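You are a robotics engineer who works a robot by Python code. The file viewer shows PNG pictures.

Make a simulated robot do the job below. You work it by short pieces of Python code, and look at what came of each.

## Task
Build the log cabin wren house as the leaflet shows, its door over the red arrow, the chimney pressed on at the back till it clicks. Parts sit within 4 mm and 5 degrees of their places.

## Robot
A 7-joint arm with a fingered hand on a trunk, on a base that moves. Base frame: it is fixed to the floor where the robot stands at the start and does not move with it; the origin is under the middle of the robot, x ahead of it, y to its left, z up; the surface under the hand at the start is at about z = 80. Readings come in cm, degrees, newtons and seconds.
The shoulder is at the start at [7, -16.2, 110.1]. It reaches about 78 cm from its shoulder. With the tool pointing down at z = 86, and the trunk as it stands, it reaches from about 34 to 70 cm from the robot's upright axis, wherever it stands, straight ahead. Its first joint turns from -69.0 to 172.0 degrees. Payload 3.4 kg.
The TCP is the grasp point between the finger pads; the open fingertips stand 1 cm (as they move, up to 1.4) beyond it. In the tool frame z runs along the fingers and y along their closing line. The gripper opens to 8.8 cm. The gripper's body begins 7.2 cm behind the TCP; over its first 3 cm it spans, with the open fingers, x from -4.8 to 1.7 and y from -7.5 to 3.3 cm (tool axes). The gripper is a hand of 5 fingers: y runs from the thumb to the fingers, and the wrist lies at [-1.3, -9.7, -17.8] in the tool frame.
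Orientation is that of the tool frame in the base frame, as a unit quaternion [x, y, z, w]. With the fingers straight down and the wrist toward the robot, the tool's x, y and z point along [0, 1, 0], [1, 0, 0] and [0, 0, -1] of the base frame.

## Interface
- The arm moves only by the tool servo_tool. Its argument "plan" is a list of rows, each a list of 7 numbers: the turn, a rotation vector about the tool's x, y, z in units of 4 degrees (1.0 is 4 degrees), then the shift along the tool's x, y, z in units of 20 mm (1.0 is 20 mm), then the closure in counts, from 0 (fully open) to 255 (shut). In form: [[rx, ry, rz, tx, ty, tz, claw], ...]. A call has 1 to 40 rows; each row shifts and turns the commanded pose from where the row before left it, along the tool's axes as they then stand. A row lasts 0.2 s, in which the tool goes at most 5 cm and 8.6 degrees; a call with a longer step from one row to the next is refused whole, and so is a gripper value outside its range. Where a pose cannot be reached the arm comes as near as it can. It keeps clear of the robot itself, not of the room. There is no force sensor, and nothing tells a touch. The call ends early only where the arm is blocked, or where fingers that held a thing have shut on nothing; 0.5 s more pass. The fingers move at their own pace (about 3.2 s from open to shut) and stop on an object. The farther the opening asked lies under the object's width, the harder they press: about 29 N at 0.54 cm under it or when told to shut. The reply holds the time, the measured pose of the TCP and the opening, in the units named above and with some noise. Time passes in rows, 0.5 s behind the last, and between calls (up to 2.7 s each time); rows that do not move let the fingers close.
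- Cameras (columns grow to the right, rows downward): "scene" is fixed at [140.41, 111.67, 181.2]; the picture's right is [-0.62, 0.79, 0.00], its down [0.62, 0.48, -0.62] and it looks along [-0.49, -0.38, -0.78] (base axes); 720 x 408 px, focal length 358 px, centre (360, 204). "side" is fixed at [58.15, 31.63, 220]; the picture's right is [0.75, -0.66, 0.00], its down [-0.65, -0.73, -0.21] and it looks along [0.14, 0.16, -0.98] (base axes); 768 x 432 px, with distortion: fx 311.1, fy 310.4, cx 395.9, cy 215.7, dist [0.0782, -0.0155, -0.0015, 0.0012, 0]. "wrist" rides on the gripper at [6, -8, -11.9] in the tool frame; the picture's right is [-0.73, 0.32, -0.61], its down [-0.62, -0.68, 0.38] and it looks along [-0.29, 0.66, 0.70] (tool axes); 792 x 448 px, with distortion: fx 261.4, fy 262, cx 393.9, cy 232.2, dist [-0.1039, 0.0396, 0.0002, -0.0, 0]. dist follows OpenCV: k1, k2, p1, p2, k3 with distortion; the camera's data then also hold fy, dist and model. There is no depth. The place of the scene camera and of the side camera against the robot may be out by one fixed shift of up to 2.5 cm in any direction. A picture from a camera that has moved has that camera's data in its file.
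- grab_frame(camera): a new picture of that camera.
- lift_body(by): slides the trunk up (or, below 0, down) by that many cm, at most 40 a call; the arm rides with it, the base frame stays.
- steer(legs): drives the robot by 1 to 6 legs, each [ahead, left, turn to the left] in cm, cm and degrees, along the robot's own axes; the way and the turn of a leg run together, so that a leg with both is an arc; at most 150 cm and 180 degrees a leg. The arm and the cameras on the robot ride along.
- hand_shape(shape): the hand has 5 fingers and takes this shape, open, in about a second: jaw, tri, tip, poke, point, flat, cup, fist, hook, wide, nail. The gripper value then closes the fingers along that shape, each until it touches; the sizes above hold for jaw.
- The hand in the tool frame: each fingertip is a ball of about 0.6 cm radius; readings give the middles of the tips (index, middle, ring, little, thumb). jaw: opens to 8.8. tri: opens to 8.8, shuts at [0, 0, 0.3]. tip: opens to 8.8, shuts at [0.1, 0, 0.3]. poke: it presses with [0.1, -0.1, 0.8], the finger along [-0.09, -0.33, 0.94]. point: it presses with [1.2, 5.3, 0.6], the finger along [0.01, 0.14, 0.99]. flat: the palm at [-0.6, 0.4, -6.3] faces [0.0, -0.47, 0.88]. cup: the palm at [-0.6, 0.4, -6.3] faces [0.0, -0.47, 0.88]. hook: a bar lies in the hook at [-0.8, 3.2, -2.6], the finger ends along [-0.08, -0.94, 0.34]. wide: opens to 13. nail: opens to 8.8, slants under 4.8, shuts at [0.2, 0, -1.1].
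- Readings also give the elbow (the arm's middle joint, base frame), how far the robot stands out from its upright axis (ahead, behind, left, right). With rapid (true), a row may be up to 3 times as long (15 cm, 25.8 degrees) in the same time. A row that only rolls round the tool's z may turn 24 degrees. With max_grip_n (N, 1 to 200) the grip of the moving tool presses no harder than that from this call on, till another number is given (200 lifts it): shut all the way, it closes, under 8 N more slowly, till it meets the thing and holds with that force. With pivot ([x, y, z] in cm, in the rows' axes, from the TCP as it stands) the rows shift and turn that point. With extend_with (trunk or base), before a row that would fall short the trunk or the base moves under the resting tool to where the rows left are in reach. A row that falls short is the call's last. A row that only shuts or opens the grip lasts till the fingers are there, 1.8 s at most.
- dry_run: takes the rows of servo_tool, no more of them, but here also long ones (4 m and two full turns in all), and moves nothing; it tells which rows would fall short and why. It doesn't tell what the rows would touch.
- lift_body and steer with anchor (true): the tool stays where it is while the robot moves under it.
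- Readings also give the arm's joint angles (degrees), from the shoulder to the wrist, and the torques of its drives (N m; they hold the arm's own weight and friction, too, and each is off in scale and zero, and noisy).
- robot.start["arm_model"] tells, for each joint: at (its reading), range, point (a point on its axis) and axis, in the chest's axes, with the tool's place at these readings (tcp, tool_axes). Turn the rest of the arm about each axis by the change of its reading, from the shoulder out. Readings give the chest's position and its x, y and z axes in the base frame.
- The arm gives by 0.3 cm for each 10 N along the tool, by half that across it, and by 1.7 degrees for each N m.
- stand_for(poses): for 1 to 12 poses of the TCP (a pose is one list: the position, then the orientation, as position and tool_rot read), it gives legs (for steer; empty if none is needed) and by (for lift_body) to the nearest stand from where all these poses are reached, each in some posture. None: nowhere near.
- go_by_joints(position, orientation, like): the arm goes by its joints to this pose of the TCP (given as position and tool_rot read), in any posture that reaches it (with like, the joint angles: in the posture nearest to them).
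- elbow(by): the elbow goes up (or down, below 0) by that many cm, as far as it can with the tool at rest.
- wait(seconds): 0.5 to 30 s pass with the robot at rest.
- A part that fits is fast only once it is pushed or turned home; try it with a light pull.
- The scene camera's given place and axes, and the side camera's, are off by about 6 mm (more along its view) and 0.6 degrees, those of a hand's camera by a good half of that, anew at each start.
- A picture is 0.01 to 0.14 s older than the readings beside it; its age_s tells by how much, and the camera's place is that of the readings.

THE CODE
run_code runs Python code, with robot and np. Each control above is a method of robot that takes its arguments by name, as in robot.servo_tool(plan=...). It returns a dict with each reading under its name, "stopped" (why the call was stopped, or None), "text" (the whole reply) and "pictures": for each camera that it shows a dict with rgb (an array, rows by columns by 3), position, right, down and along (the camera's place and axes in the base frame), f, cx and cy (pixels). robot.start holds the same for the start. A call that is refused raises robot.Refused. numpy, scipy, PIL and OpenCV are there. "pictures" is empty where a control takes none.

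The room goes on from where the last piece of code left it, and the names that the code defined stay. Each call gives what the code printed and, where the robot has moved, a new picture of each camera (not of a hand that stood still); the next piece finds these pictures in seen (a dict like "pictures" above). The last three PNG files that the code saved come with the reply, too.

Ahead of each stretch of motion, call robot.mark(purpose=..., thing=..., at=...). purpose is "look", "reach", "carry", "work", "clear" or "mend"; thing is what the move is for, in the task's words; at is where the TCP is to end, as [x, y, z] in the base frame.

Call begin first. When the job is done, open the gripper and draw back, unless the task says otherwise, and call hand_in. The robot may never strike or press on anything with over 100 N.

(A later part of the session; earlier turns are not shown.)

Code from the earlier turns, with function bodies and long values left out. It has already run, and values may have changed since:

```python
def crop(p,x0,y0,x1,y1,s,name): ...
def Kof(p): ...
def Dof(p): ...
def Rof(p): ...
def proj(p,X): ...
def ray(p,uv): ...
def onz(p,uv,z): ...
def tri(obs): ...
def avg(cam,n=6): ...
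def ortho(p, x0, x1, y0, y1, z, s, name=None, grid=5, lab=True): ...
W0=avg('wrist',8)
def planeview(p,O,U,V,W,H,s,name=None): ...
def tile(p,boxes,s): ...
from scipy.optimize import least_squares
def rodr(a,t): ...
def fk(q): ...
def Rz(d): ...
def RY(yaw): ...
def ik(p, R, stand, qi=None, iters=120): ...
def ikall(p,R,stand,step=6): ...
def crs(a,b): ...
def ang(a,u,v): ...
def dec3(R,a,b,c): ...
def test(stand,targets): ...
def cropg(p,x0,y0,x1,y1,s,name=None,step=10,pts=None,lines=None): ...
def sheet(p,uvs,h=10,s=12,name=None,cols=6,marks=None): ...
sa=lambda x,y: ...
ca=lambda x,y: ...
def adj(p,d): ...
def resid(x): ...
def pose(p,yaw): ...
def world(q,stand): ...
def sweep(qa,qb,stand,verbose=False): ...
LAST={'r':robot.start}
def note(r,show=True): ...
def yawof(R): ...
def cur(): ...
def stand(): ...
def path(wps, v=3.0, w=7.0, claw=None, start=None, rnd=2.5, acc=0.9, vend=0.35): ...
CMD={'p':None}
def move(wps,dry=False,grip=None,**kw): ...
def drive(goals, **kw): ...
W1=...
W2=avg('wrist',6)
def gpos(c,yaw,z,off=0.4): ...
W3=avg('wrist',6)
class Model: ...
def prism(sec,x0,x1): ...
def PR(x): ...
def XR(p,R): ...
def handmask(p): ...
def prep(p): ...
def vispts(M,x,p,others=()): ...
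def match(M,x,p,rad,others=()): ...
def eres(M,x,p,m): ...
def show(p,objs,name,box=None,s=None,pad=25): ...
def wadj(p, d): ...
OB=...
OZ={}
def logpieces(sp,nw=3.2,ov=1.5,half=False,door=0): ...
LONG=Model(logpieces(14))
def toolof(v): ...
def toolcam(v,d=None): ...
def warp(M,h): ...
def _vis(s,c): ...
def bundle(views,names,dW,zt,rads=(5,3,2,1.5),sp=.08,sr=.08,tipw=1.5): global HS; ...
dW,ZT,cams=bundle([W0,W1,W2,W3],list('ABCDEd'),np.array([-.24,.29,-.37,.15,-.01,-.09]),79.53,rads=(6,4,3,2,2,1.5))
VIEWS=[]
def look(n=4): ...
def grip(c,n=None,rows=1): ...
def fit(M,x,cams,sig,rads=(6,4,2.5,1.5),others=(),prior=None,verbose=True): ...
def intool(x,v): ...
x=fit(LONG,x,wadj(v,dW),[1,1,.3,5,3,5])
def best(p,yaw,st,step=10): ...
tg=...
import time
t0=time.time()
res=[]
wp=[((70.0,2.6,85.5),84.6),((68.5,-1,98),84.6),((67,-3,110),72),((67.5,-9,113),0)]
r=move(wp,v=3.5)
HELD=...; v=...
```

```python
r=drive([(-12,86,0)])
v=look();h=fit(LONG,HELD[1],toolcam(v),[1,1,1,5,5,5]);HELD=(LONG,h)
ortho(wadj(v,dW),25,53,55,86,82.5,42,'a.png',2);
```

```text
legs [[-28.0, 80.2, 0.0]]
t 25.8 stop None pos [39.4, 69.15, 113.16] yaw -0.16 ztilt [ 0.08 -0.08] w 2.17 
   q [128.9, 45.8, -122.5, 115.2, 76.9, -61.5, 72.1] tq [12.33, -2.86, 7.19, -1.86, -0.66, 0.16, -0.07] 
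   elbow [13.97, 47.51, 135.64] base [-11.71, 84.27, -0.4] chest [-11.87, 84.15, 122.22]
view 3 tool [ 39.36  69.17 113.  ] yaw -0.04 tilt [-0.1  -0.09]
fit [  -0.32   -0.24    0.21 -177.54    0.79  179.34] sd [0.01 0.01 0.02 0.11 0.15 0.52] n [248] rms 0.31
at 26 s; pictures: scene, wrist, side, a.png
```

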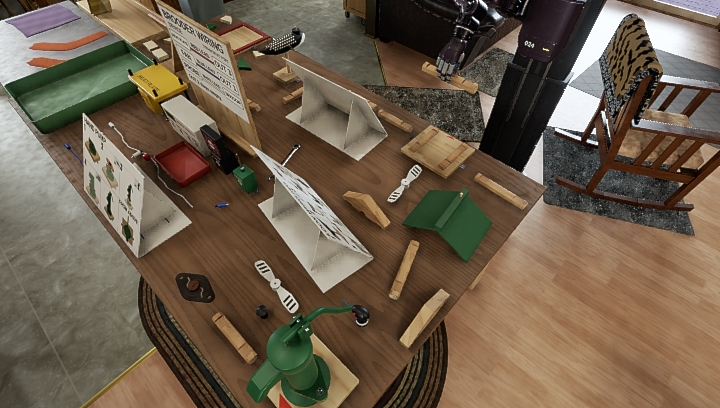

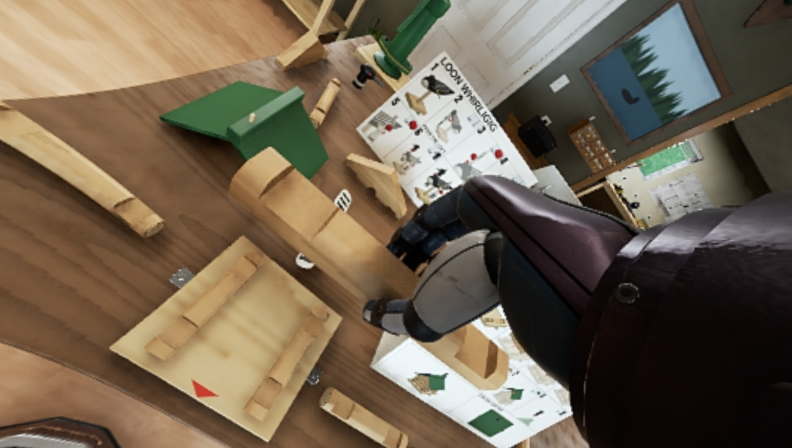

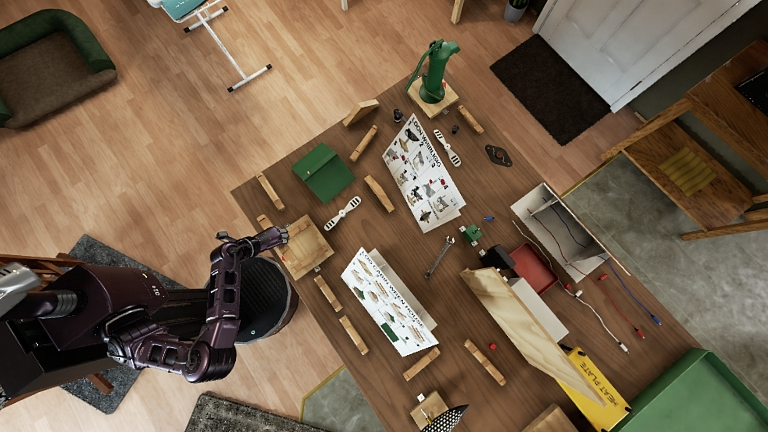

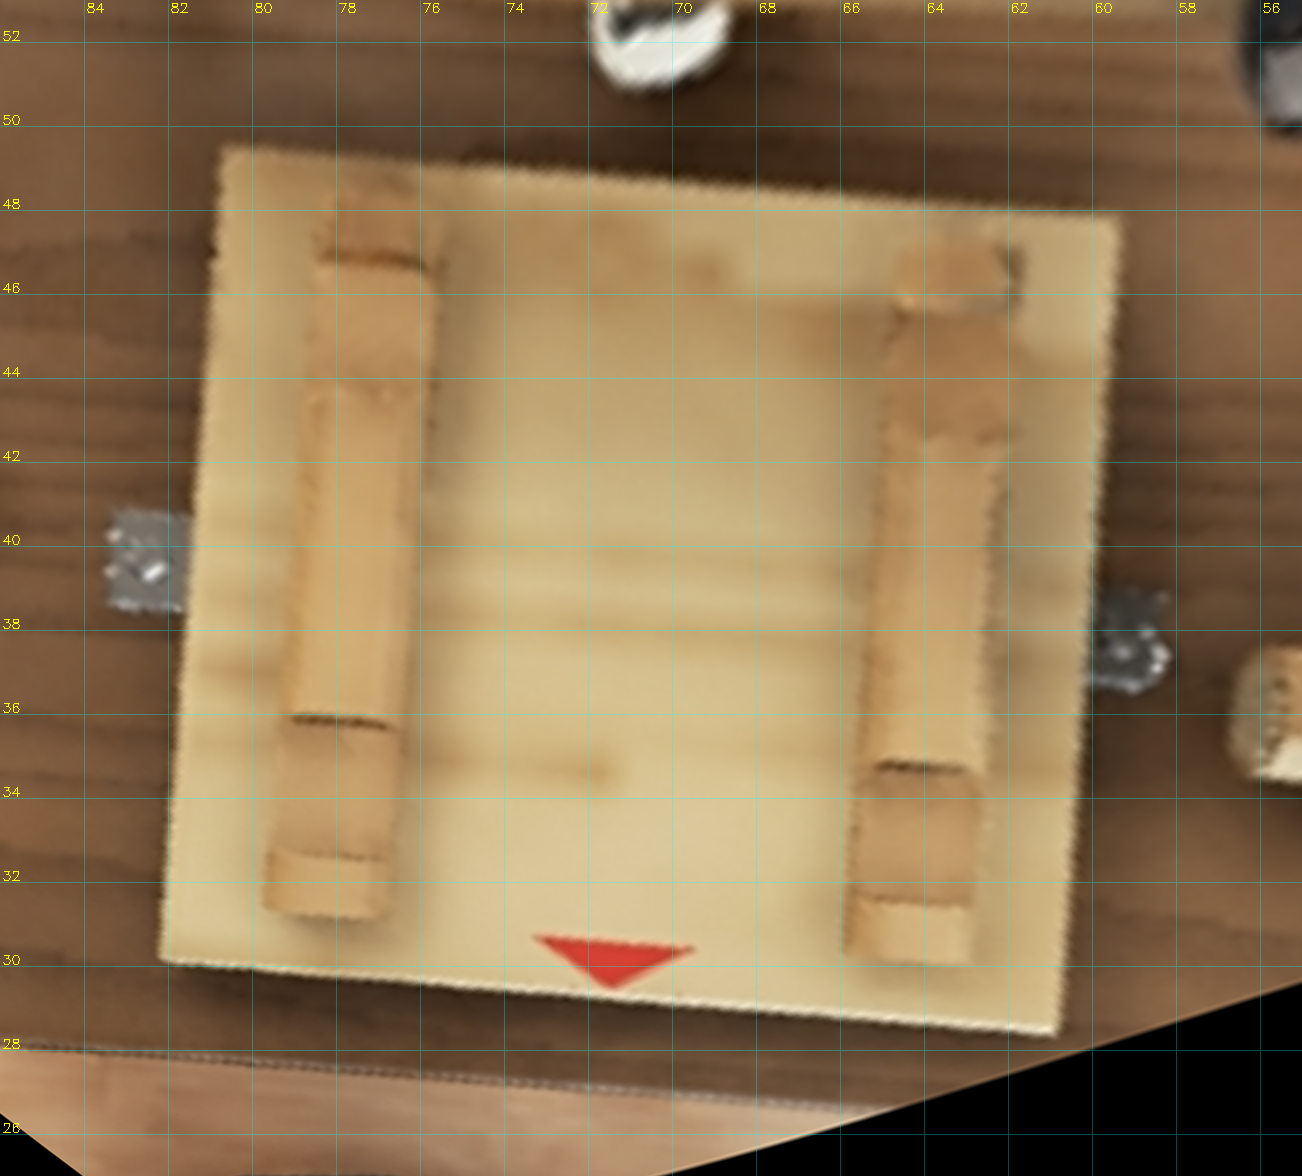

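```python
def logpieces(sp,nw=3.3,ov=1.4,half=False,door=0,W=1.46,H=1.4):
    L=sp/2+nw/2+ov;m=sp/2-nw/2;b=0 if half else -H/2;t=.78
    core=[(-W,b),(W,b),(W,H/2),(-W,H/2)];top=[(t,H),(-t,H)];bot=[] if half else [(t,-H),(-t,-H)]
    ps=[prism(core+top+bot,-L,-L+ov),prism(core+top+bot,L-ov,L),prism(core,-L+ov,-m),prism(core,m,L-ov)]
    if door: ps+=[prism(core+top+bot,-m,-door/2),prism(core+top+bot,door/2,m),prism([(-W,-H/2),(W,-H/2),(W,.2),(-W,.2)]+bot,-door/2,door/2)]
    else: ps.append(prism(core+top+bot,-m,m))
    return [np.array(p,float) for p in ps]
def basemodel(a=10,b=11,t=1.5):
    return Model([np.array(prism([(-b,-t),(b,-t),(b,0),(-b,0)],-a,a))]+[p+[0,y,0] for y in (-7,7) for p in logpieces(11,half=True)])
BASE=basemodel()
OB['P']=[BASE,[39.2,70.6,81.5,-4.5,0,0]];OZ['P']=1.5
OB['F']=[LONG,[44,99.7,81.5,85,0,0]]
c=wadj(VIEWS[3],dW)
OB['P'][1]=fit(BASE,OB['P'][1],c,[1,1,1,3,.05,.05],rads=(5,3,2,1.5))
OB['F'][1]=fit(LONG,OB['F'][1],c,[1,1,.05,3,.05,.05],rads=(10,6,3,2,1.5))
VIEWS[0]['use']='dCE';VIEWS[2]['use']='EC';VIEWS[3]['use']='PFA'
dW,ZT,cams=bundle([W0,W1,W2,W3,VIEWS[0],VIEWS[2],VIEWS[3]],list('ABCDEdPF'),dW,ZT,rads=(5,3,2,1.5))
show(cams[-1],[OB[n] for n in 'PFA'],'a.png');show(cams[-1],[OB['P']],'b.png');
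```

```text
fit [39.14 70.63 81.44 -4.6   0.01 -0.  ] sd [0.01 0.01 0.04 0.07 0.05 0.05] n [740] rms 0.15
fit [44.08 99.51 81.5  83.93 -0.   -0.  ] sd [0.02 0.03 0.05 0.11 0.05 0.05] n [274] rms 0.18
dW [-0.11  0.   -0.23  0.11  0.02 -0.01] zt 80.16 sd [0.04 0.04 0.08 0.07 0.08 0.07 0.08] shape [ 0.05 -0.02  0.12 -0.09  0.04 -0.03 -0.02 -0.11] [0.03 0.02 0.01 0.01 0.02 0.   0.01 0.01]
[[ 0.01  0.03  0.01  0.01 -0.03  0.01]
 [ 0.06  0.   -0.05  0.   -0.04 -0.01]
 [-0.01 -0.04 -0.06 -0.02 -0.01 -0.01]
 [-0.   -0.05 -0.04 -0.04  0.01  0.02]
 [-0.03  0.01 -0.13 -0.04  0.03 -0.01]
 [ 0.01 -0.    0.15 -0.03 -0.02  0.  ]
 [-0.04  0.05  0.13  0.05 -0.04 -0.01]]
A [35.43 47.19 81.55 86.28  0.    0.  ]
B [33.09 27.16 81.55 85.7   0.    0.  ]
C [46.8   0.57 81.55 -4.59  0.    0.  ]
D [70.    0.02 81.55 -7.72  0.    0.  ]
E [ 66.32 -15.49  81.55  91.24   0.     0.  ]
d [70.93  2.92 81.55 -5.58  0.    0.  ]
P [39.07 70.78 81.66 -4.81  0.    0.  ]
F [44.17 99.76 81.55 83.7   0.    0.  ]
at 26 s; pictures: a.png, b.png
```

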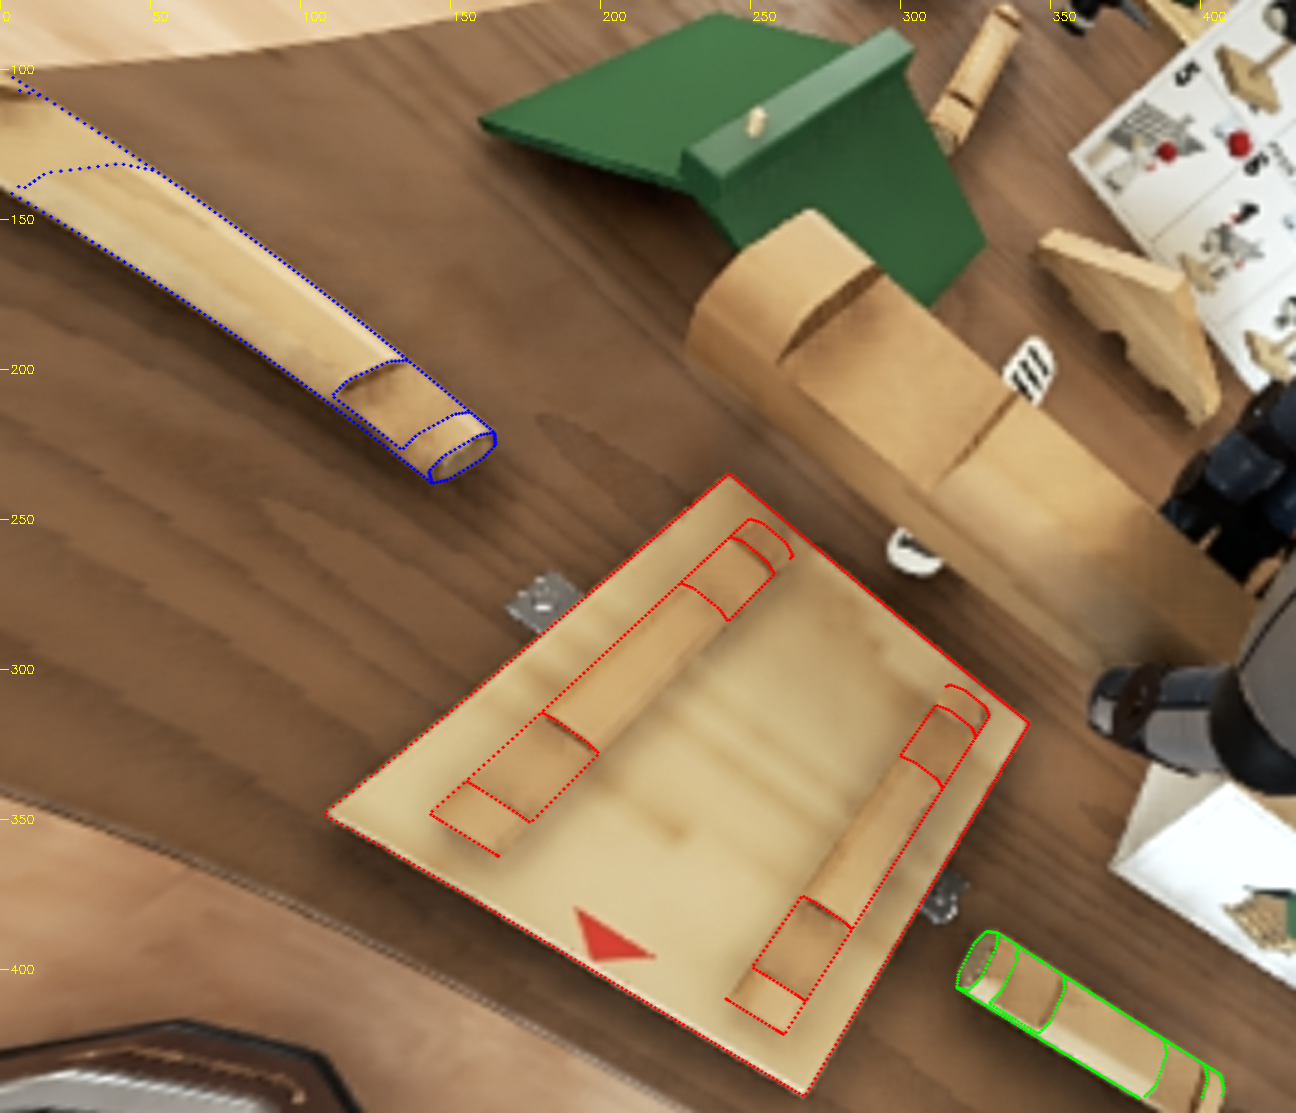

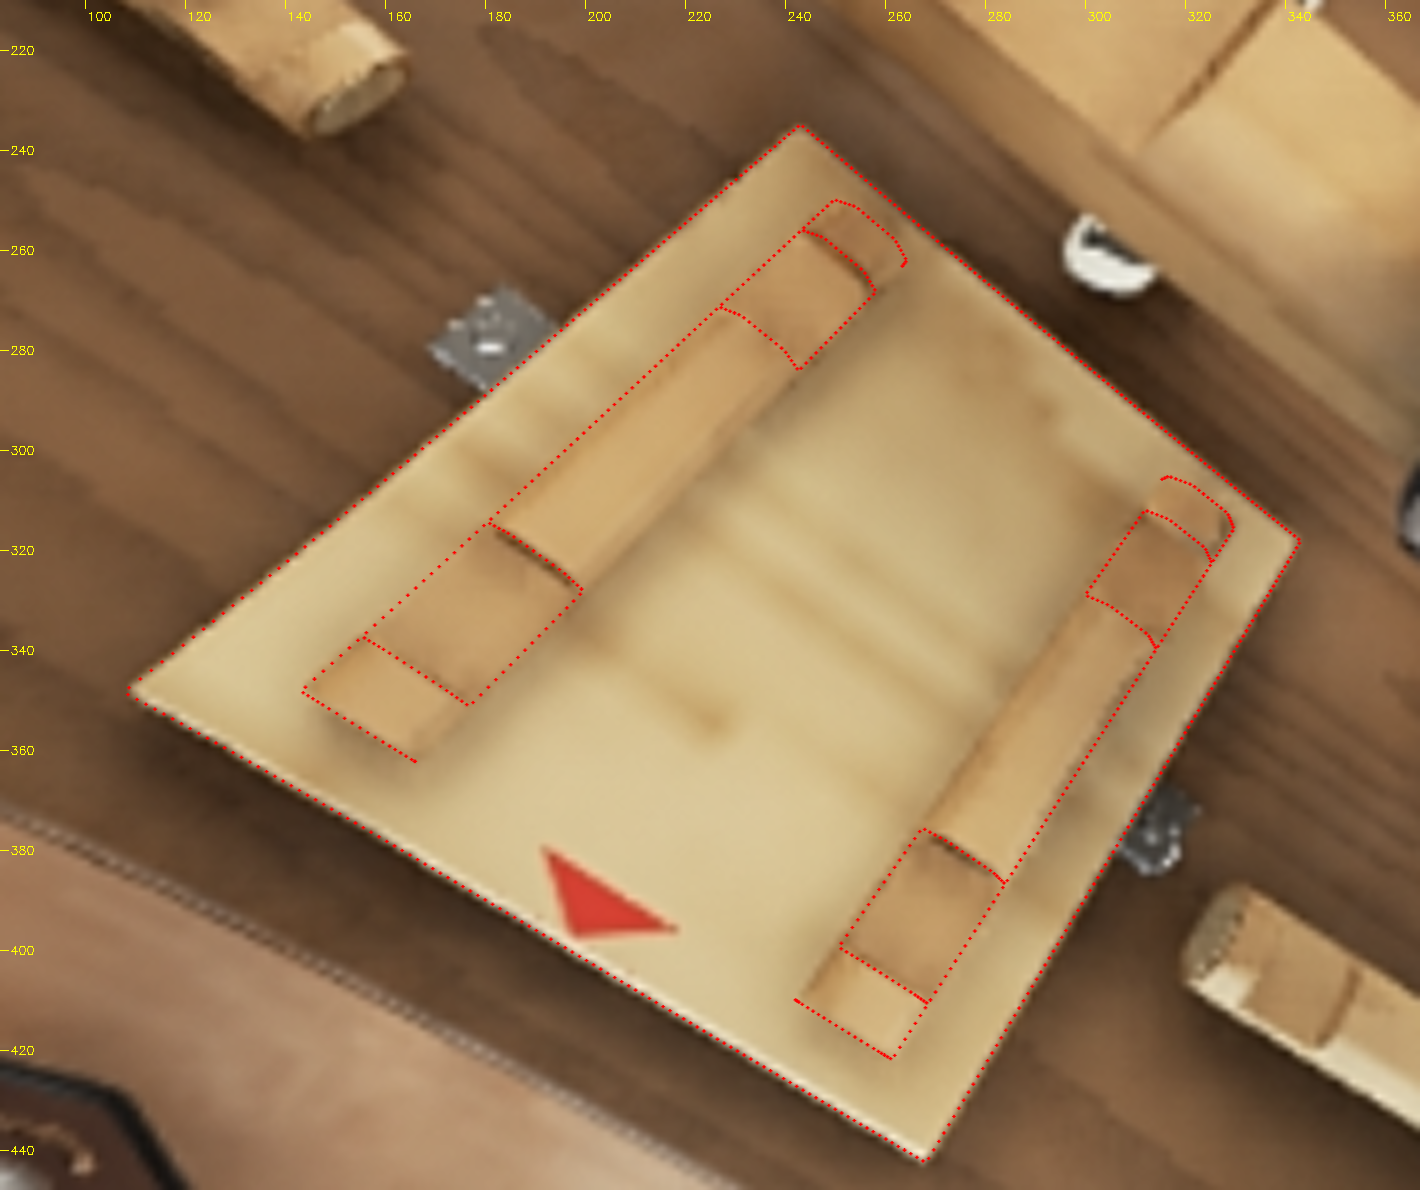

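```python
LONG=Model(logpieces(14));SHORT=Model(logpieces(11));DOOR=Model(logpieces(14,door=2.8))
for n in 'ABC': OB[n][0]=SHORT
OB['F'][0]=LONG;OB['E'][0]=DOOR;HELD=(LONG,HELD[1])
def comp(a,b):
    t,R=PR(a);u,Q=PR(b);return XR(t+R@u,R@Q)
def inv(a):
    t,R=PR(a);return XR(-R.T@t,R.T)
HOUSE=np.array([39.1,70.72,81.55,-4.7,0,0]);BUILT=[]
def toolfor(slot,dz=0,house=None):
    X=comp(HOUSE if house is None else house,np.add(slot,[0,0,dz,0,0,0]));return PR(comp(X,inv(HELD[1])))
def fitmulti(objs,x,c,sig,rads=(5,3,2,1.5),others=(),wts=None):
    x=np.array(x,float);x0=x.copy();sig=np.array(sig,float)
    for rad in rads:
        W=[(M,comp(x,o)) for M,o in objs]
        ms=[match(M,xx,c,rad,list(others)+W[:i]+W[i+1:]) for i,(M,xx) in enumerate(W)];sc=rad/3
        def f(x):
            e=np.concatenate([eres(M,comp(x,o),c,m) for (M,o),m in zip(objs,ms)])
            return np.r_[np.sign(e)*np.sqrt(2*(np.sqrt(1+(e/sc)**2)-1))*sc,(x-x0)/sig]
        s=least_squares(f,x,max_nfev=20);x=s.x
    print('house',x,'sd',np.sqrt(np.diag(np.linalg.inv(s.jac.T@s.jac))),'n',[len(m[0]) for m in ms],'rms %.2f'%np.sqrt(np.mean(s.fun[:-6]**2)))
    return x
def measure(v,held=True,name='a.png',box=None,rads=(6,4,2.5,1.5)):
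    global HELD,HOUSE
    c=wadj(v,dW);oth=[]
    if held:
        HELD=(HELD[0],fit(HELD[0],HELD[1],toolcam(v),[.5,.5,.5,4,4,3],rads=(4,2.5,1.5)))
        oth=[(HELD[0],comp(XR(*toolof(v)),HELD[1]))]
    HOUSE=fitmulti([(BASE,np.zeros(6))]+BUILT,np.r_[HOUSE[:4],0,0],c,[.5,.5,.3,1,.1,.1],others=oth,rads=rads)
    if held: print('held in house frame',comp(inv(HOUSE),oth[0][1]))
    show(c,oth+[(M,comp(HOUSE,o)) for M,o in [(BASE,np.zeros(6))]+BUILT],name,box=box)
SLOT=[5.5,0,1.4,-90,0,0]
p,R=toolfor(SLOT,3.0);print(p,yawof(R))
move([(p+[0,0,6],R),(p,R)],v=3.5)
measure(look())
```

```text
[44.83 70.57 86.16] -2.2411807217239663
t 28.6 stop None pos [44.83, 70.74, 86.13] yaw -2.28 ztilt [0.91 0.87] w 2.17 
   q [87.1, 33.9, -124.0, 92.3, 36.6, -45.9, 95.2] tq [15.25, 0.14, 6.82, 0.66, -0.69, -0.04, -0.01] 
   elbow [21.93, 52.74, 119.26] base [-11.71, 84.27, -0.4] chest [-11.78, 84.22, 122.21]
view 4 tool [45.   70.67 86.14] yaw -2.15 tilt [0.77 0.8 ]
fit [  -0.35   -0.27    0.18 -177.58    0.3   179.63] sd [0.01 0.02 0.02 0.13 0.18 0.52] n [270] rms 0.39
house [39.25 70.7  81.51 -4.66 -0.03 -0.01] sd [0.02 0.01 0.02 0.11 0.1  0.09] n [220] rms 0.30
held in house frame [  5.49   0.08   4.45 -89.9    0.57   0.32]
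at 29 s; pictures: scene, wrist, side, a.png
```

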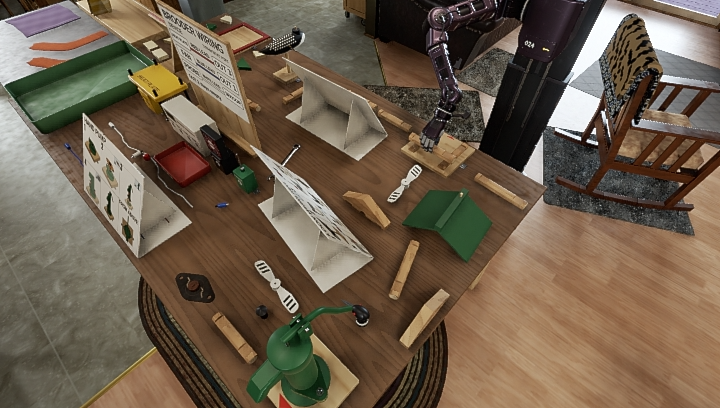

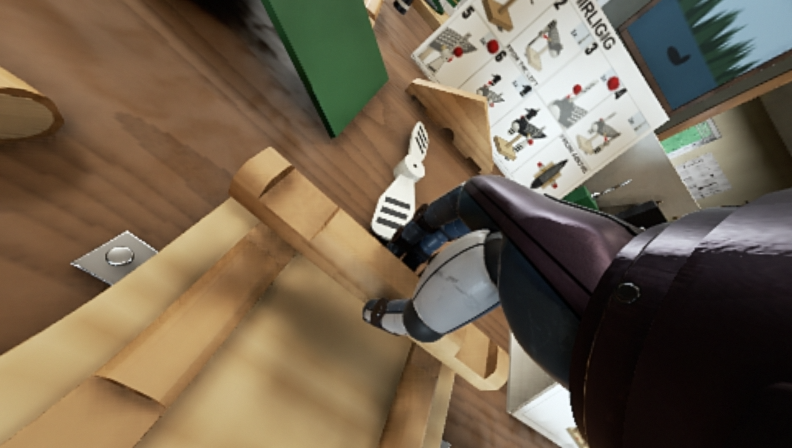

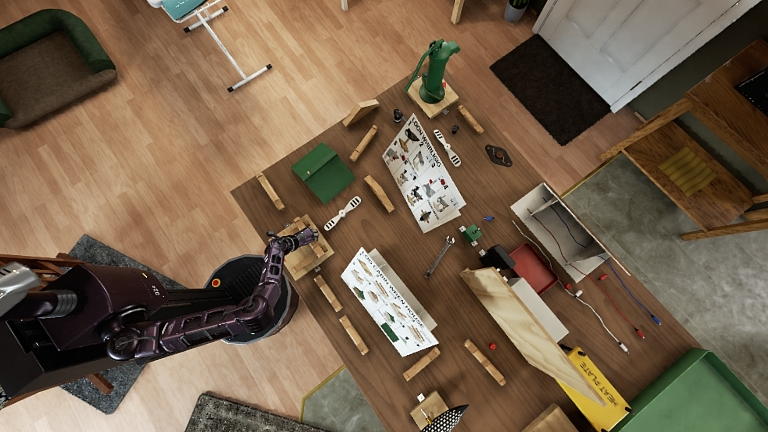

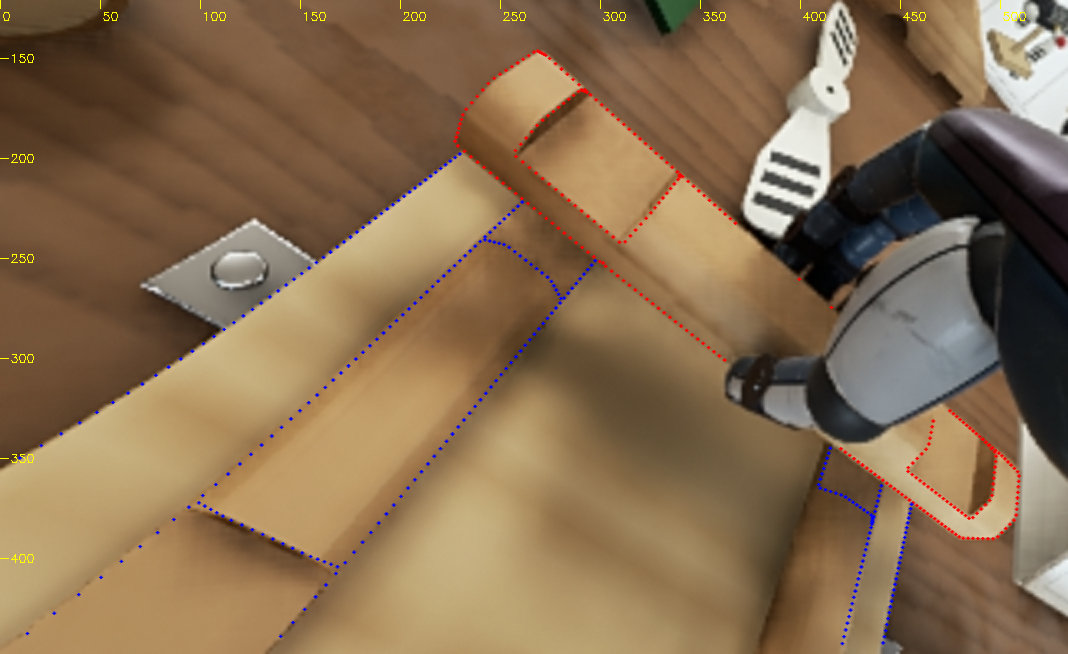

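```python
p,R=toolfor(SLOT,0.0);print(p,yawof(R))
move([(p,R)],v=1.0)
measure(look())
```

```text
[45.01 70.59 83.09] -2.2405929529374453
t 29.7 stop None pos [44.82, 70.69, 83.49] yaw -2.27 ztilt [0.57 0.23] w 2.19 
   q [82.7, 32.2, -123.4, 87.9, 34.0, -44.6, 95.8] tq [12.89, -0.15, 5.54, 0.22, -0.31, 0.07, -0.11] 
   elbow [22.09, 53.43, 117.5] base [-11.71, 84.27, -0.4] chest [-11.86, 84.05, 122.3]
view 5 tool [44.76 70.56 83.34] yaw -2.05 tilt [0.57 0.24]
fit [  -0.35   -0.25    0.18 -177.51    0.34  178.81] sd [0.01 0.01 0.02 0.12 0.16 0.63] n [226] rms 0.36
house [39.09 70.65 81.52 -4.49  0.09 -0.  ] sd [0.01 0.01 0.01 0.08 0.08 0.07] n [238] rms 0.35
held in house frame [  5.42  -0.01   1.65 -90.05  -0.05  -0.55]
at 30 s; pictures: scene, wrist, side, a.png
```

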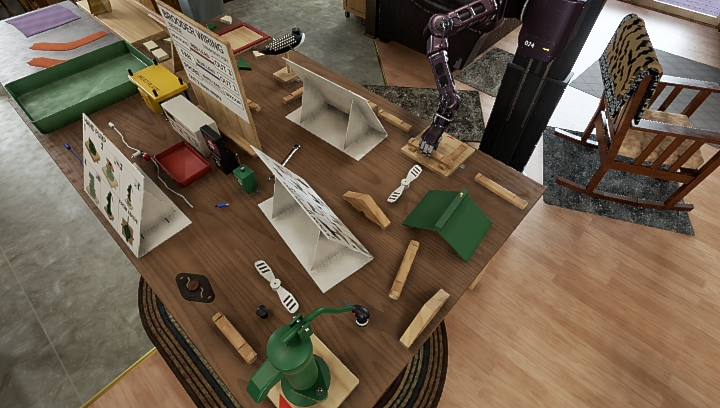

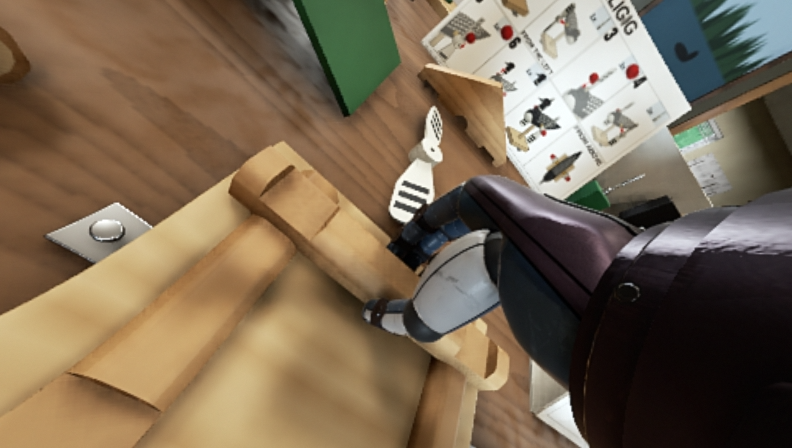

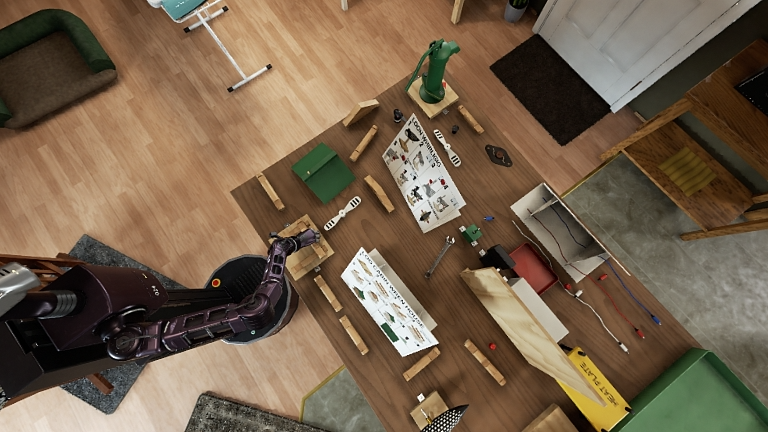

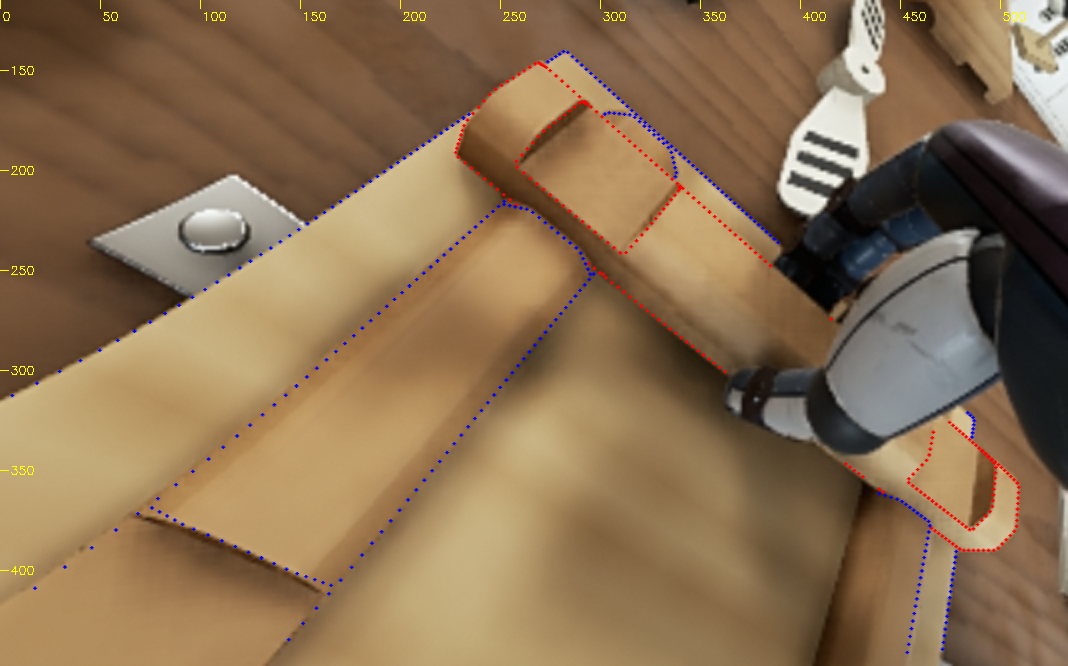

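```python
robot.mark(purpose='clear',thing='long log',at=[44.8,70.6,89])
grip(100)
v=look();c=wadj(v,dW)
x=fit(LONG,comp(HOUSE,[5.45,0,1.55,-90,0,0]),c,[.5,.5,.5,2,2,2],others=[(BASE,HOUSE)],rads=(4,2.5,1.5))
HOUSE=fitmulti([(BASE,np.zeros(6))],HOUSE,c,[.5,.5,.3,1,.1,.1],others=[(LONG,x)]);print(comp(inv(HOUSE),x))
show(c,[(LONG,x),(BASE,HOUSE)],'a.png',box=(200,120,530,420));
print(best(gpos((44.15,99.7),-6.2,81.8),-6.2,stand(),4)[:3])
```

```text
t 30.9 stop None pos [44.86, 70.54, 83.18] yaw -2.27 ztilt [0.49 0.15] w 5.41 
   q [82.4, 32.2, -123.4, 87.7, 33.9, -44.5, 95.9] tq [14.9, 0.1, 6.37, -0.03, -0.63, -0.02, -0.06] 
   elbow [22.05, 53.6, 116.85] base [-11.71, 84.27, -0.4] chest [-11.81, 84.15, 122.22]
   tips [[0.43, 3.33, 0.38], [-0.88, 3.29, 0.31], [-2.28, 3.28, 0.06], [-3.65, 3.46, -1.14], [-0.01, -3.41, 0.27]]
view 6 tool [44.9  70.62 83.17] yaw -2.11 tilt [0.44 0.24]
fit [ 44.64  70.3   83.27 -94.58  -0.06  -0.42] sd [0.01 0.01 0.02 0.11 0.16 0.58] n [231] rms 0.37
house [39.2  70.73 81.64 -4.45  0.14  0.05] sd [0.01 0.01 0.01 0.09 0.09 0.07] n [211] rms 0.34
[  5.45  -0.     1.64 -90.13  -0.11  -0.29]
(np.float64(6.0807182548743945), np.int64(72), array([ 60.14, -16.92, -90.4 ,  40.25,  26.38, -63.45,  81.12]))
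at 31 s; pictures: scene, wrist, side, a.png
```

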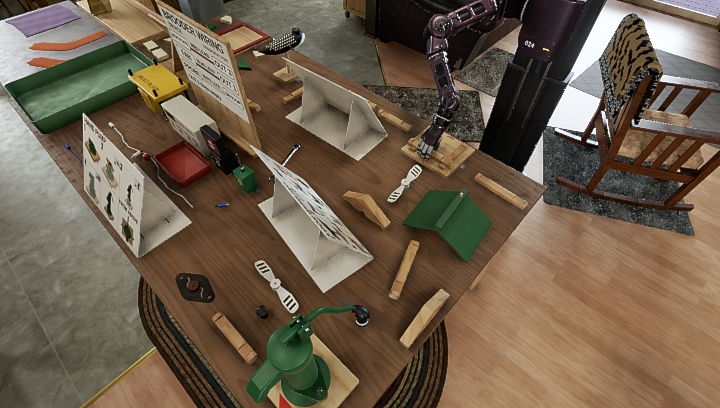

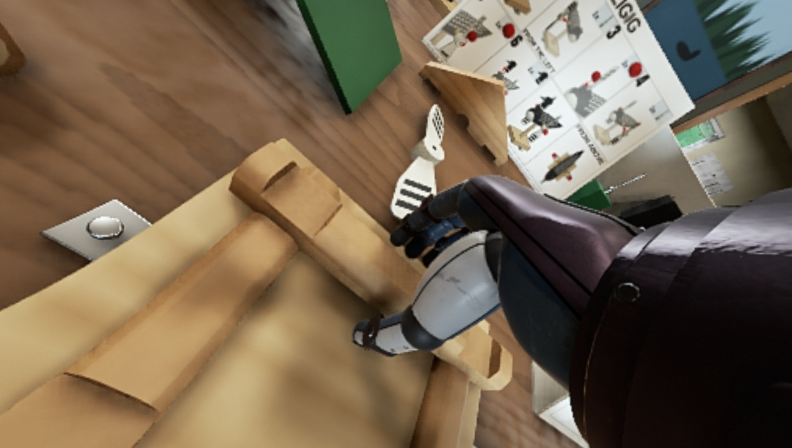

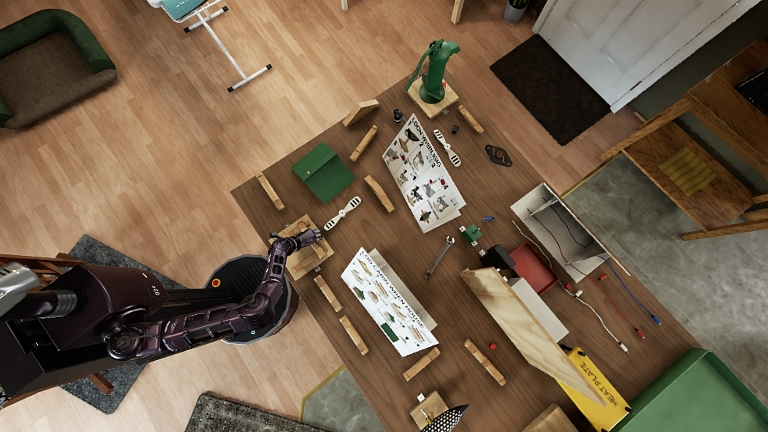

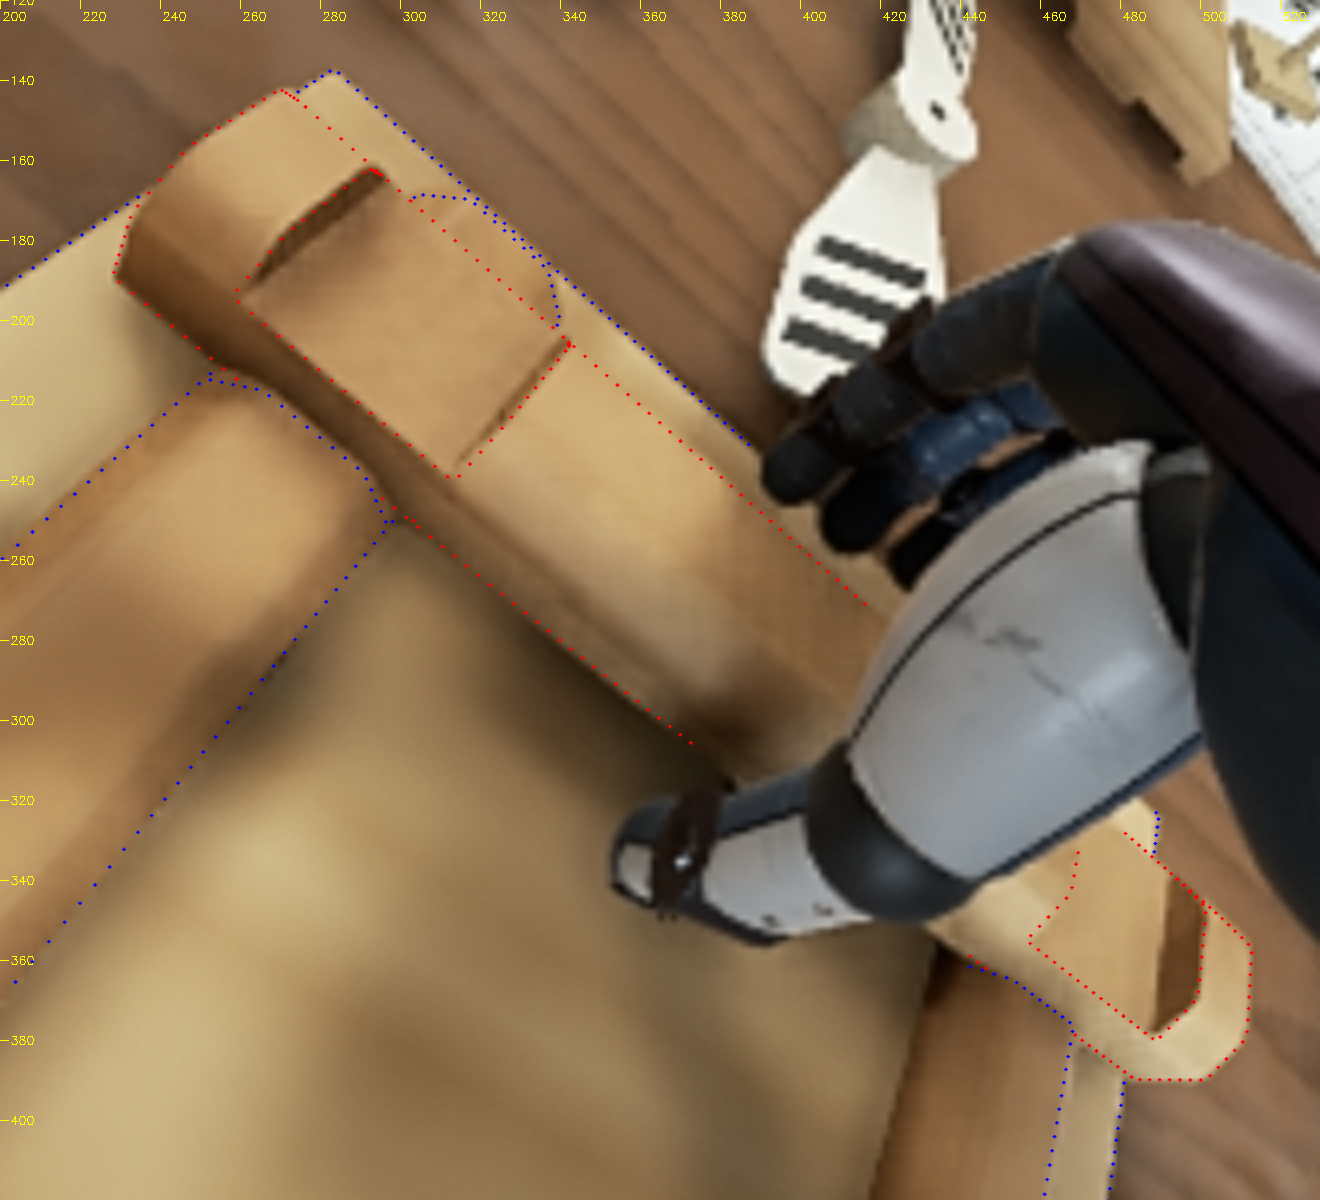

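```python
def logpieces(sp,nw=3.28,ov=1.4,half=False,door=0,W=1.47,H=1.42,F=.74):
    L=sp/2+nw/2+ov;m=sp/2-nw/2;b=0 if half else -F;t=.78
    core=[(-W,b),(W,b),(W,F),(-W,F)];top=[(t,H),(-t,H)];bot=[] if half else [(t,-H),(-t,-H)]
    ps=[prism(core+top+bot,-L,-L+ov),prism(core+top+bot,L-ov,L),prism(core,-L+ov,-m),prism(core,m,L-ov)]
    if door: ps+=[prism(core+top+bot,-m,-door/2),prism(core+top+bot,door/2,m),prism([(-W,-F),(W,-F),(W,.2),(-W,.2)]+bot,-door/2,door/2)]
    else: ps.append(prism(core+top+bot,-m,m))
    return [np.array(p,float) for p in ps]
LONG=Model(logpieces(14));SHORT=Model(logpieces(11));DOOR=Model(logpieces(14,door=2.8));BASE=basemodel()
for n in 'ABC': OB[n][0]=SHORT
OB['F'][0]=LONG;OB['E'][0]=DOOR
BUILT=[(LONG,np.array([5.47,0,1.55,-90,0,0]))]
g=gpos((44.15,99.7),-6.2,81.85)
robot.mark(purpose='reach',thing='long log',at=g.tolist())
p=CMD['p'][0]
move([(p+[0,0,8],-2.2),(g+[0,0,13.5],-6.2)],v=3.5,claw=90)
note(robot.lift_body(by=-8));CMD['p']=None
def locate(n,v,rads=(10,6,4,2.5,1.5),name='a.png',sz=.15):
    c=wadj(v,dW);M,x=OB[n];x=fit(M,np.r_[x[:4],0,0],c,[2,2,sz,5,.05,.05],rads=rads);OB[n][1]=x
    print('in tool',XR(*intool(x,v)));show(c,[(M,x)],name,pad=50);return x
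x=locate('F',look())
```

```text
t 34.9 stop None pos [44.34, 99.91, 95.26] yaw -6.49 ztilt [-0.09 -0.08] w 5.65 
   q [84.5, -9.9, -102.3, 64.1, 52.0, -74.4, 90.2] tq [16.98, -0.43, 6.49, 0.33, -0.65, -0.09, -0.08] 
   elbow [24.6, 75.94, 118.61] base [-11.71, 84.27, -0.4] chest [-11.78, 84.26, 122.17]
t 36.6 stop None pos [44.28, 99.87, 87.36] yaw -6.49 ztilt [0. 0.] w 5.65 
   q [84.3, -9.7, -101.8, 64.5, 51.5, -74.8, 90.2] tq [15.79, -0.97, 5.64, 0.09, -0.78, 0.1, -0.12] 
   elbow [25.09, 75.85, 110.8] base [-11.71, 84.27, -0.4] chest [-11.76, 84.28, 114.27]
view 7 tool [44.34 99.97 87.3 ] yaw -6.31 tilt [-0.04  0.14]
fit [44.26 99.68 81.54 83.72  0.01  0.  ] sd [0.01 0.01 0.03 0.08 0.05 0.05] n [244] rms 0.24
in tool [ -0.31  -0.04   5.76  -0.03  -0.14 179.94]
at 37 s; pictures: scene, wrist, side, a.png
```

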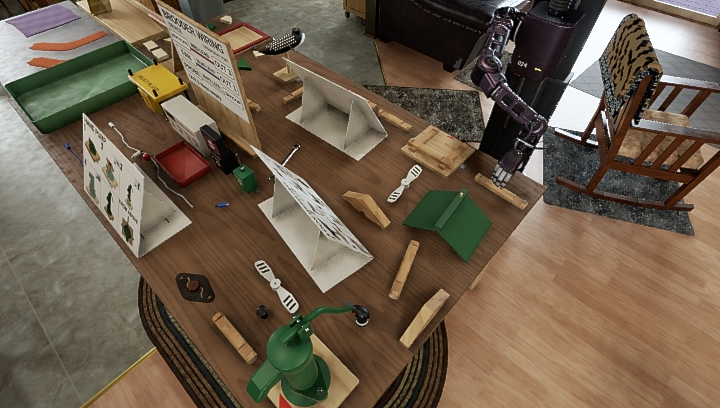

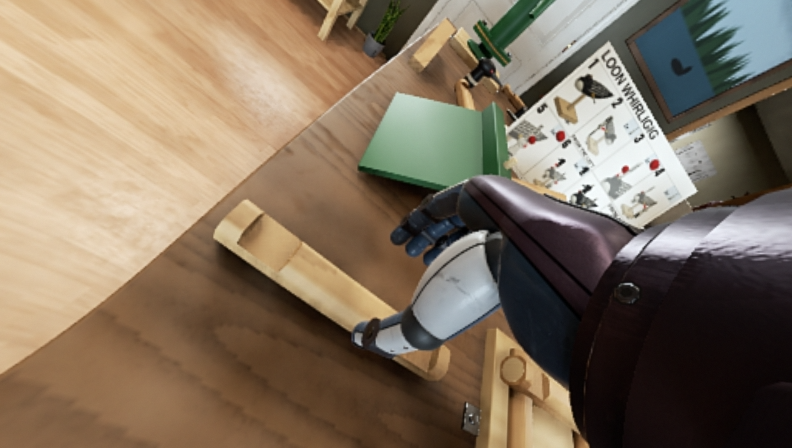

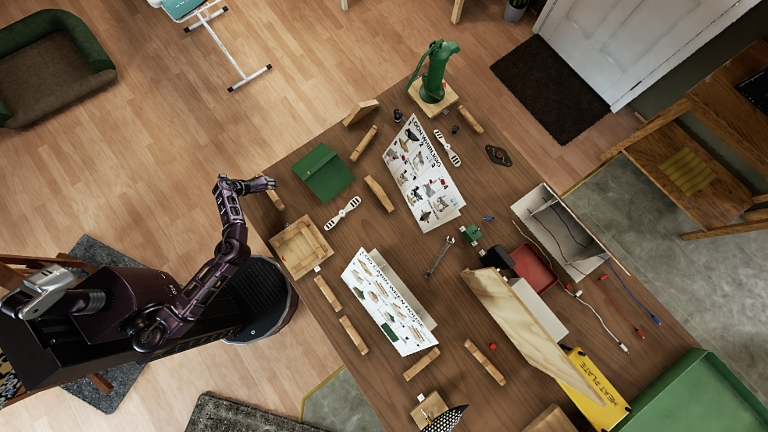

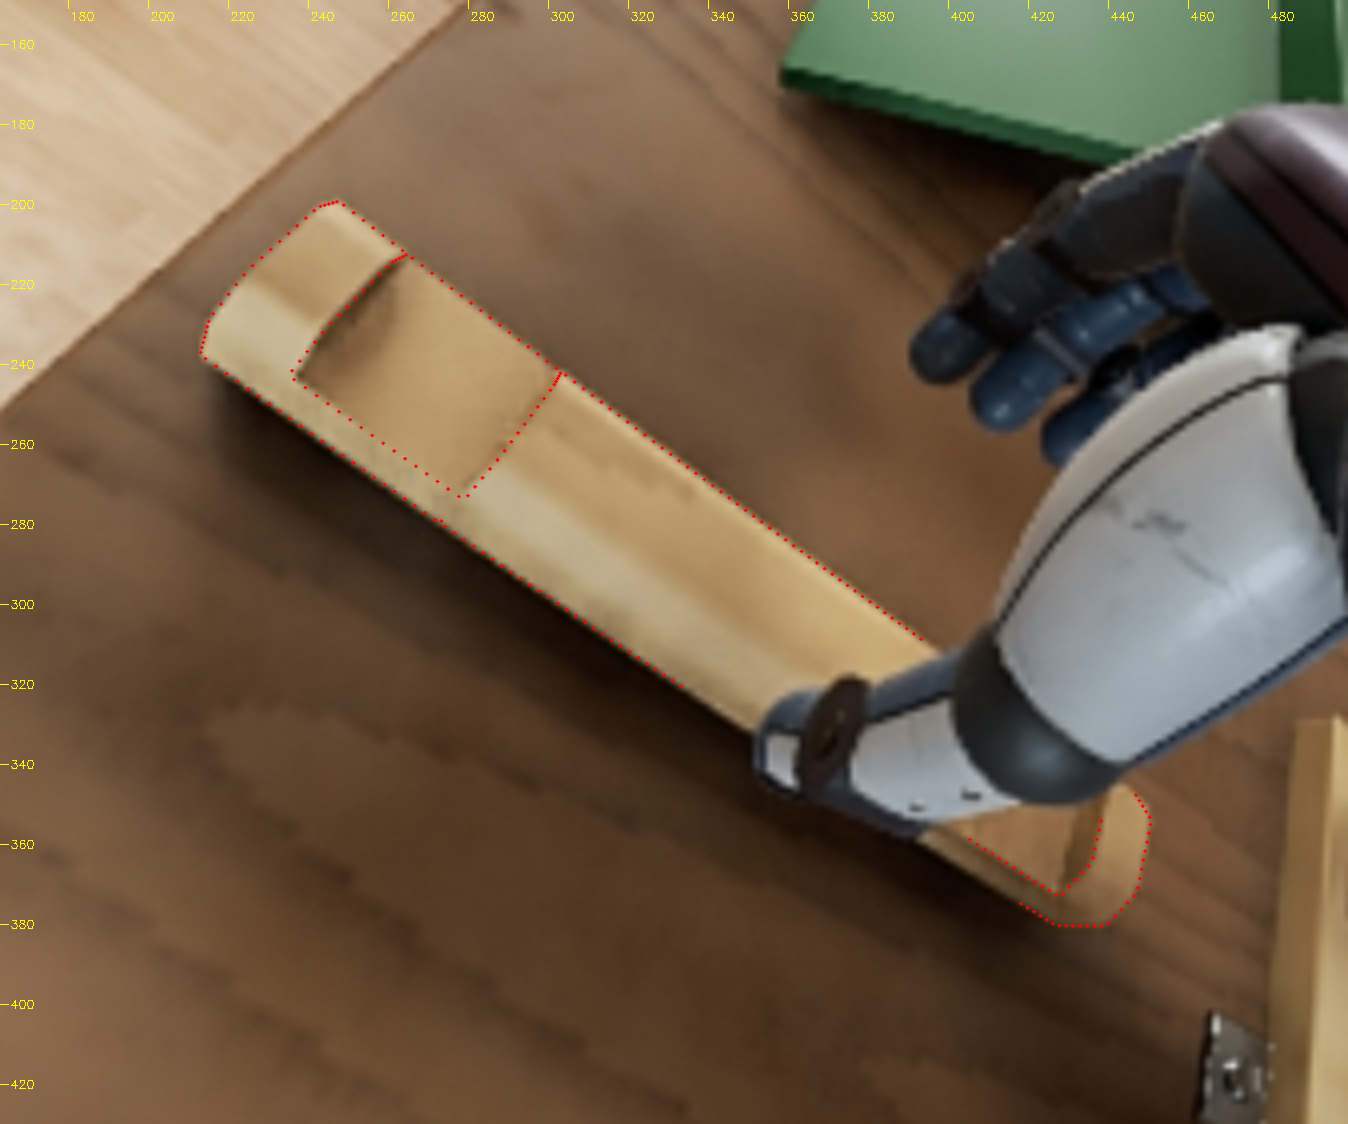

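```python
GH=np.array([-.35,-.2,.2,2.5,0,180.])
def graspof(x,yaw=None,gh=GH):
    y0=yawof(CMD['p'][1] if CMD['p'] else cur()[1]) if yaw is None else yaw
    c=[PR(comp(np.r_[x[:3],x[3]+k,0,0],inv(gh))) for k in (0,180)]
    return min(c,key=lambda a:abs((yawof(a[1])-y0+180)%360-180))
def take(n,force=15,gh=GH):
    global HELD
    M,x=OB[n];p,R=graspof(x,gh=gh)
    r=move([(p+[0,0,2.5],R),(p,R)],v=1.8,rnd=1.0)
    v=look();x=fit(M,x,wadj(v,dW),[2,2,.15,5,.05,.05]);h=XR(*intool(x,v));print('in tool',h)
    m=match(M,x,wadj(v,dW),2)
    if r['stopped'] or np.abs(h[:3]-gh[:3]).max()>.45 or m[3].sum()<50:
        print('NOT GRIPPED',m[3].sum());show(wadj(v,dW),[(M,x)],'a.png');return False
    grip(255,force)
    v=look();h=fit(M,h,toolcam(v),[1,1,.3,5,2,2]);HELD=(M,h)
    if abs(h[3])>90 and M in (LONG,SHORT,DOOR): HELD=(M,comp(h,[0,0,0,180,0,0]))
    show(toolcam(v),[HELD],'b.png',pad=30)
    return True
ok=take('F')
if ok and 1.9<LAST['r']['gripper_width']<2.9:
    SLOT=[-5.5,0,1.55,90,0,0];p,R=toolfor(SLOT,3.0)
    robot.mark(purpose='carry',thing='long log',at=toolfor(SLOT)[0].tolist())
    move([(CMD['p'][0]+[0,0,7],None),(p+[0,0,2.5],R),(p,R)],v=3.2)
    measure(look())
```

```text
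t 38.0 stop None pos [44.51, 100.06, 81.7] yaw -4.21 ztilt [ 0.15 -0.33] w 5.65 
   q [74.5, -10.9, -98.8, 57.9, 41.7, -71.1, 85.6] tq [15.65, -1.61, 5.5, 1.53, -0.82, 0.06, 0.0] 
   elbow [23.74, 76.52, 105.74] base [-11.71, 84.27, -0.4] chest [-11.83, 84.39, 114.23]
view 8 tool [ 44.74 100.01  81.69] yaw -4.12 tilt [-0.06 -0.4 ]
fit [44.38 99.65 81.64 83.74  0.01  0.  ] sd [0.01 0.01 0.01 0.06 0.05 0.05] n [250] rms 0.30
in tool [ -0.38  -0.33   0.05   2.14   0.4  179.98]
t 40.0 stop None pos [44.51, 100.06, 81.68] yaw -4.21 ztilt [-0.02 -0.49] w 2.24 
   q [74.5, -10.8, -98.8, 57.9, 41.8, -71.1, 85.7] tq [15.78, -2.34, 6.12, 0.96, -0.68, 0.07, 0.0] 
   elbow [23.74, 76.52, 105.74] base [-11.71, 84.27, -0.4] chest [-11.82, 84.39, 114.23]
   tips [[0.47, 1.87, 0.33], [-0.93, 1.64, 0.33], [-2.29, 1.47, 0.13], [-3.62, 1.28, -1.0], [0.21, -2.07, 0.22]]
view 9 tool [ 44.72 100.    81.67] yaw -4.12 tilt [-0.07 -0.41]
fit [ -0.32  -0.66  -0.03   3.07   0.77 180.52] sd [0.02 0.04 0.05 0.27 0.41 0.84] n [150] rms 0.38
t 44.2 stop None pos [34.02, 71.4, 86.08] yaw -1.46 ztilt [ 0.4  -0.25] w 2.2 
   q [96.7, 45.1, -122.6, 126.5, 35.5, -67.3, 101.2] tq [11.94, -1.03, 6.9, 0.42, -0.73, -0.2, -0.02] 
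   elbow [18.29, 47.89, 115.34] base [-11.71, 84.27, -0.4] chest [-11.75, 84.17, 114.31]
view 10 tool [34.19 71.46 85.96] yaw -1.37 tilt [ 0.46 -0.39]
fit [ -0.38  -0.32  -0.03   3.41   0.53 180.81] sd [0.01 0.03 0.03 0.27 0.26 0.78] n [160] rms 0.31
house [39.23 70.81 81.53 -4.61  0.06  0.08] sd [0.01 0.01 0.01 0.04 0.07 0.08] n [502, 158] rms 0.39
held in house frame [-5.37 -0.15  4.45 89.83 -0.09  0.26]
at 44 s; pictures: scene, wrist, side, b.png, a.png
```

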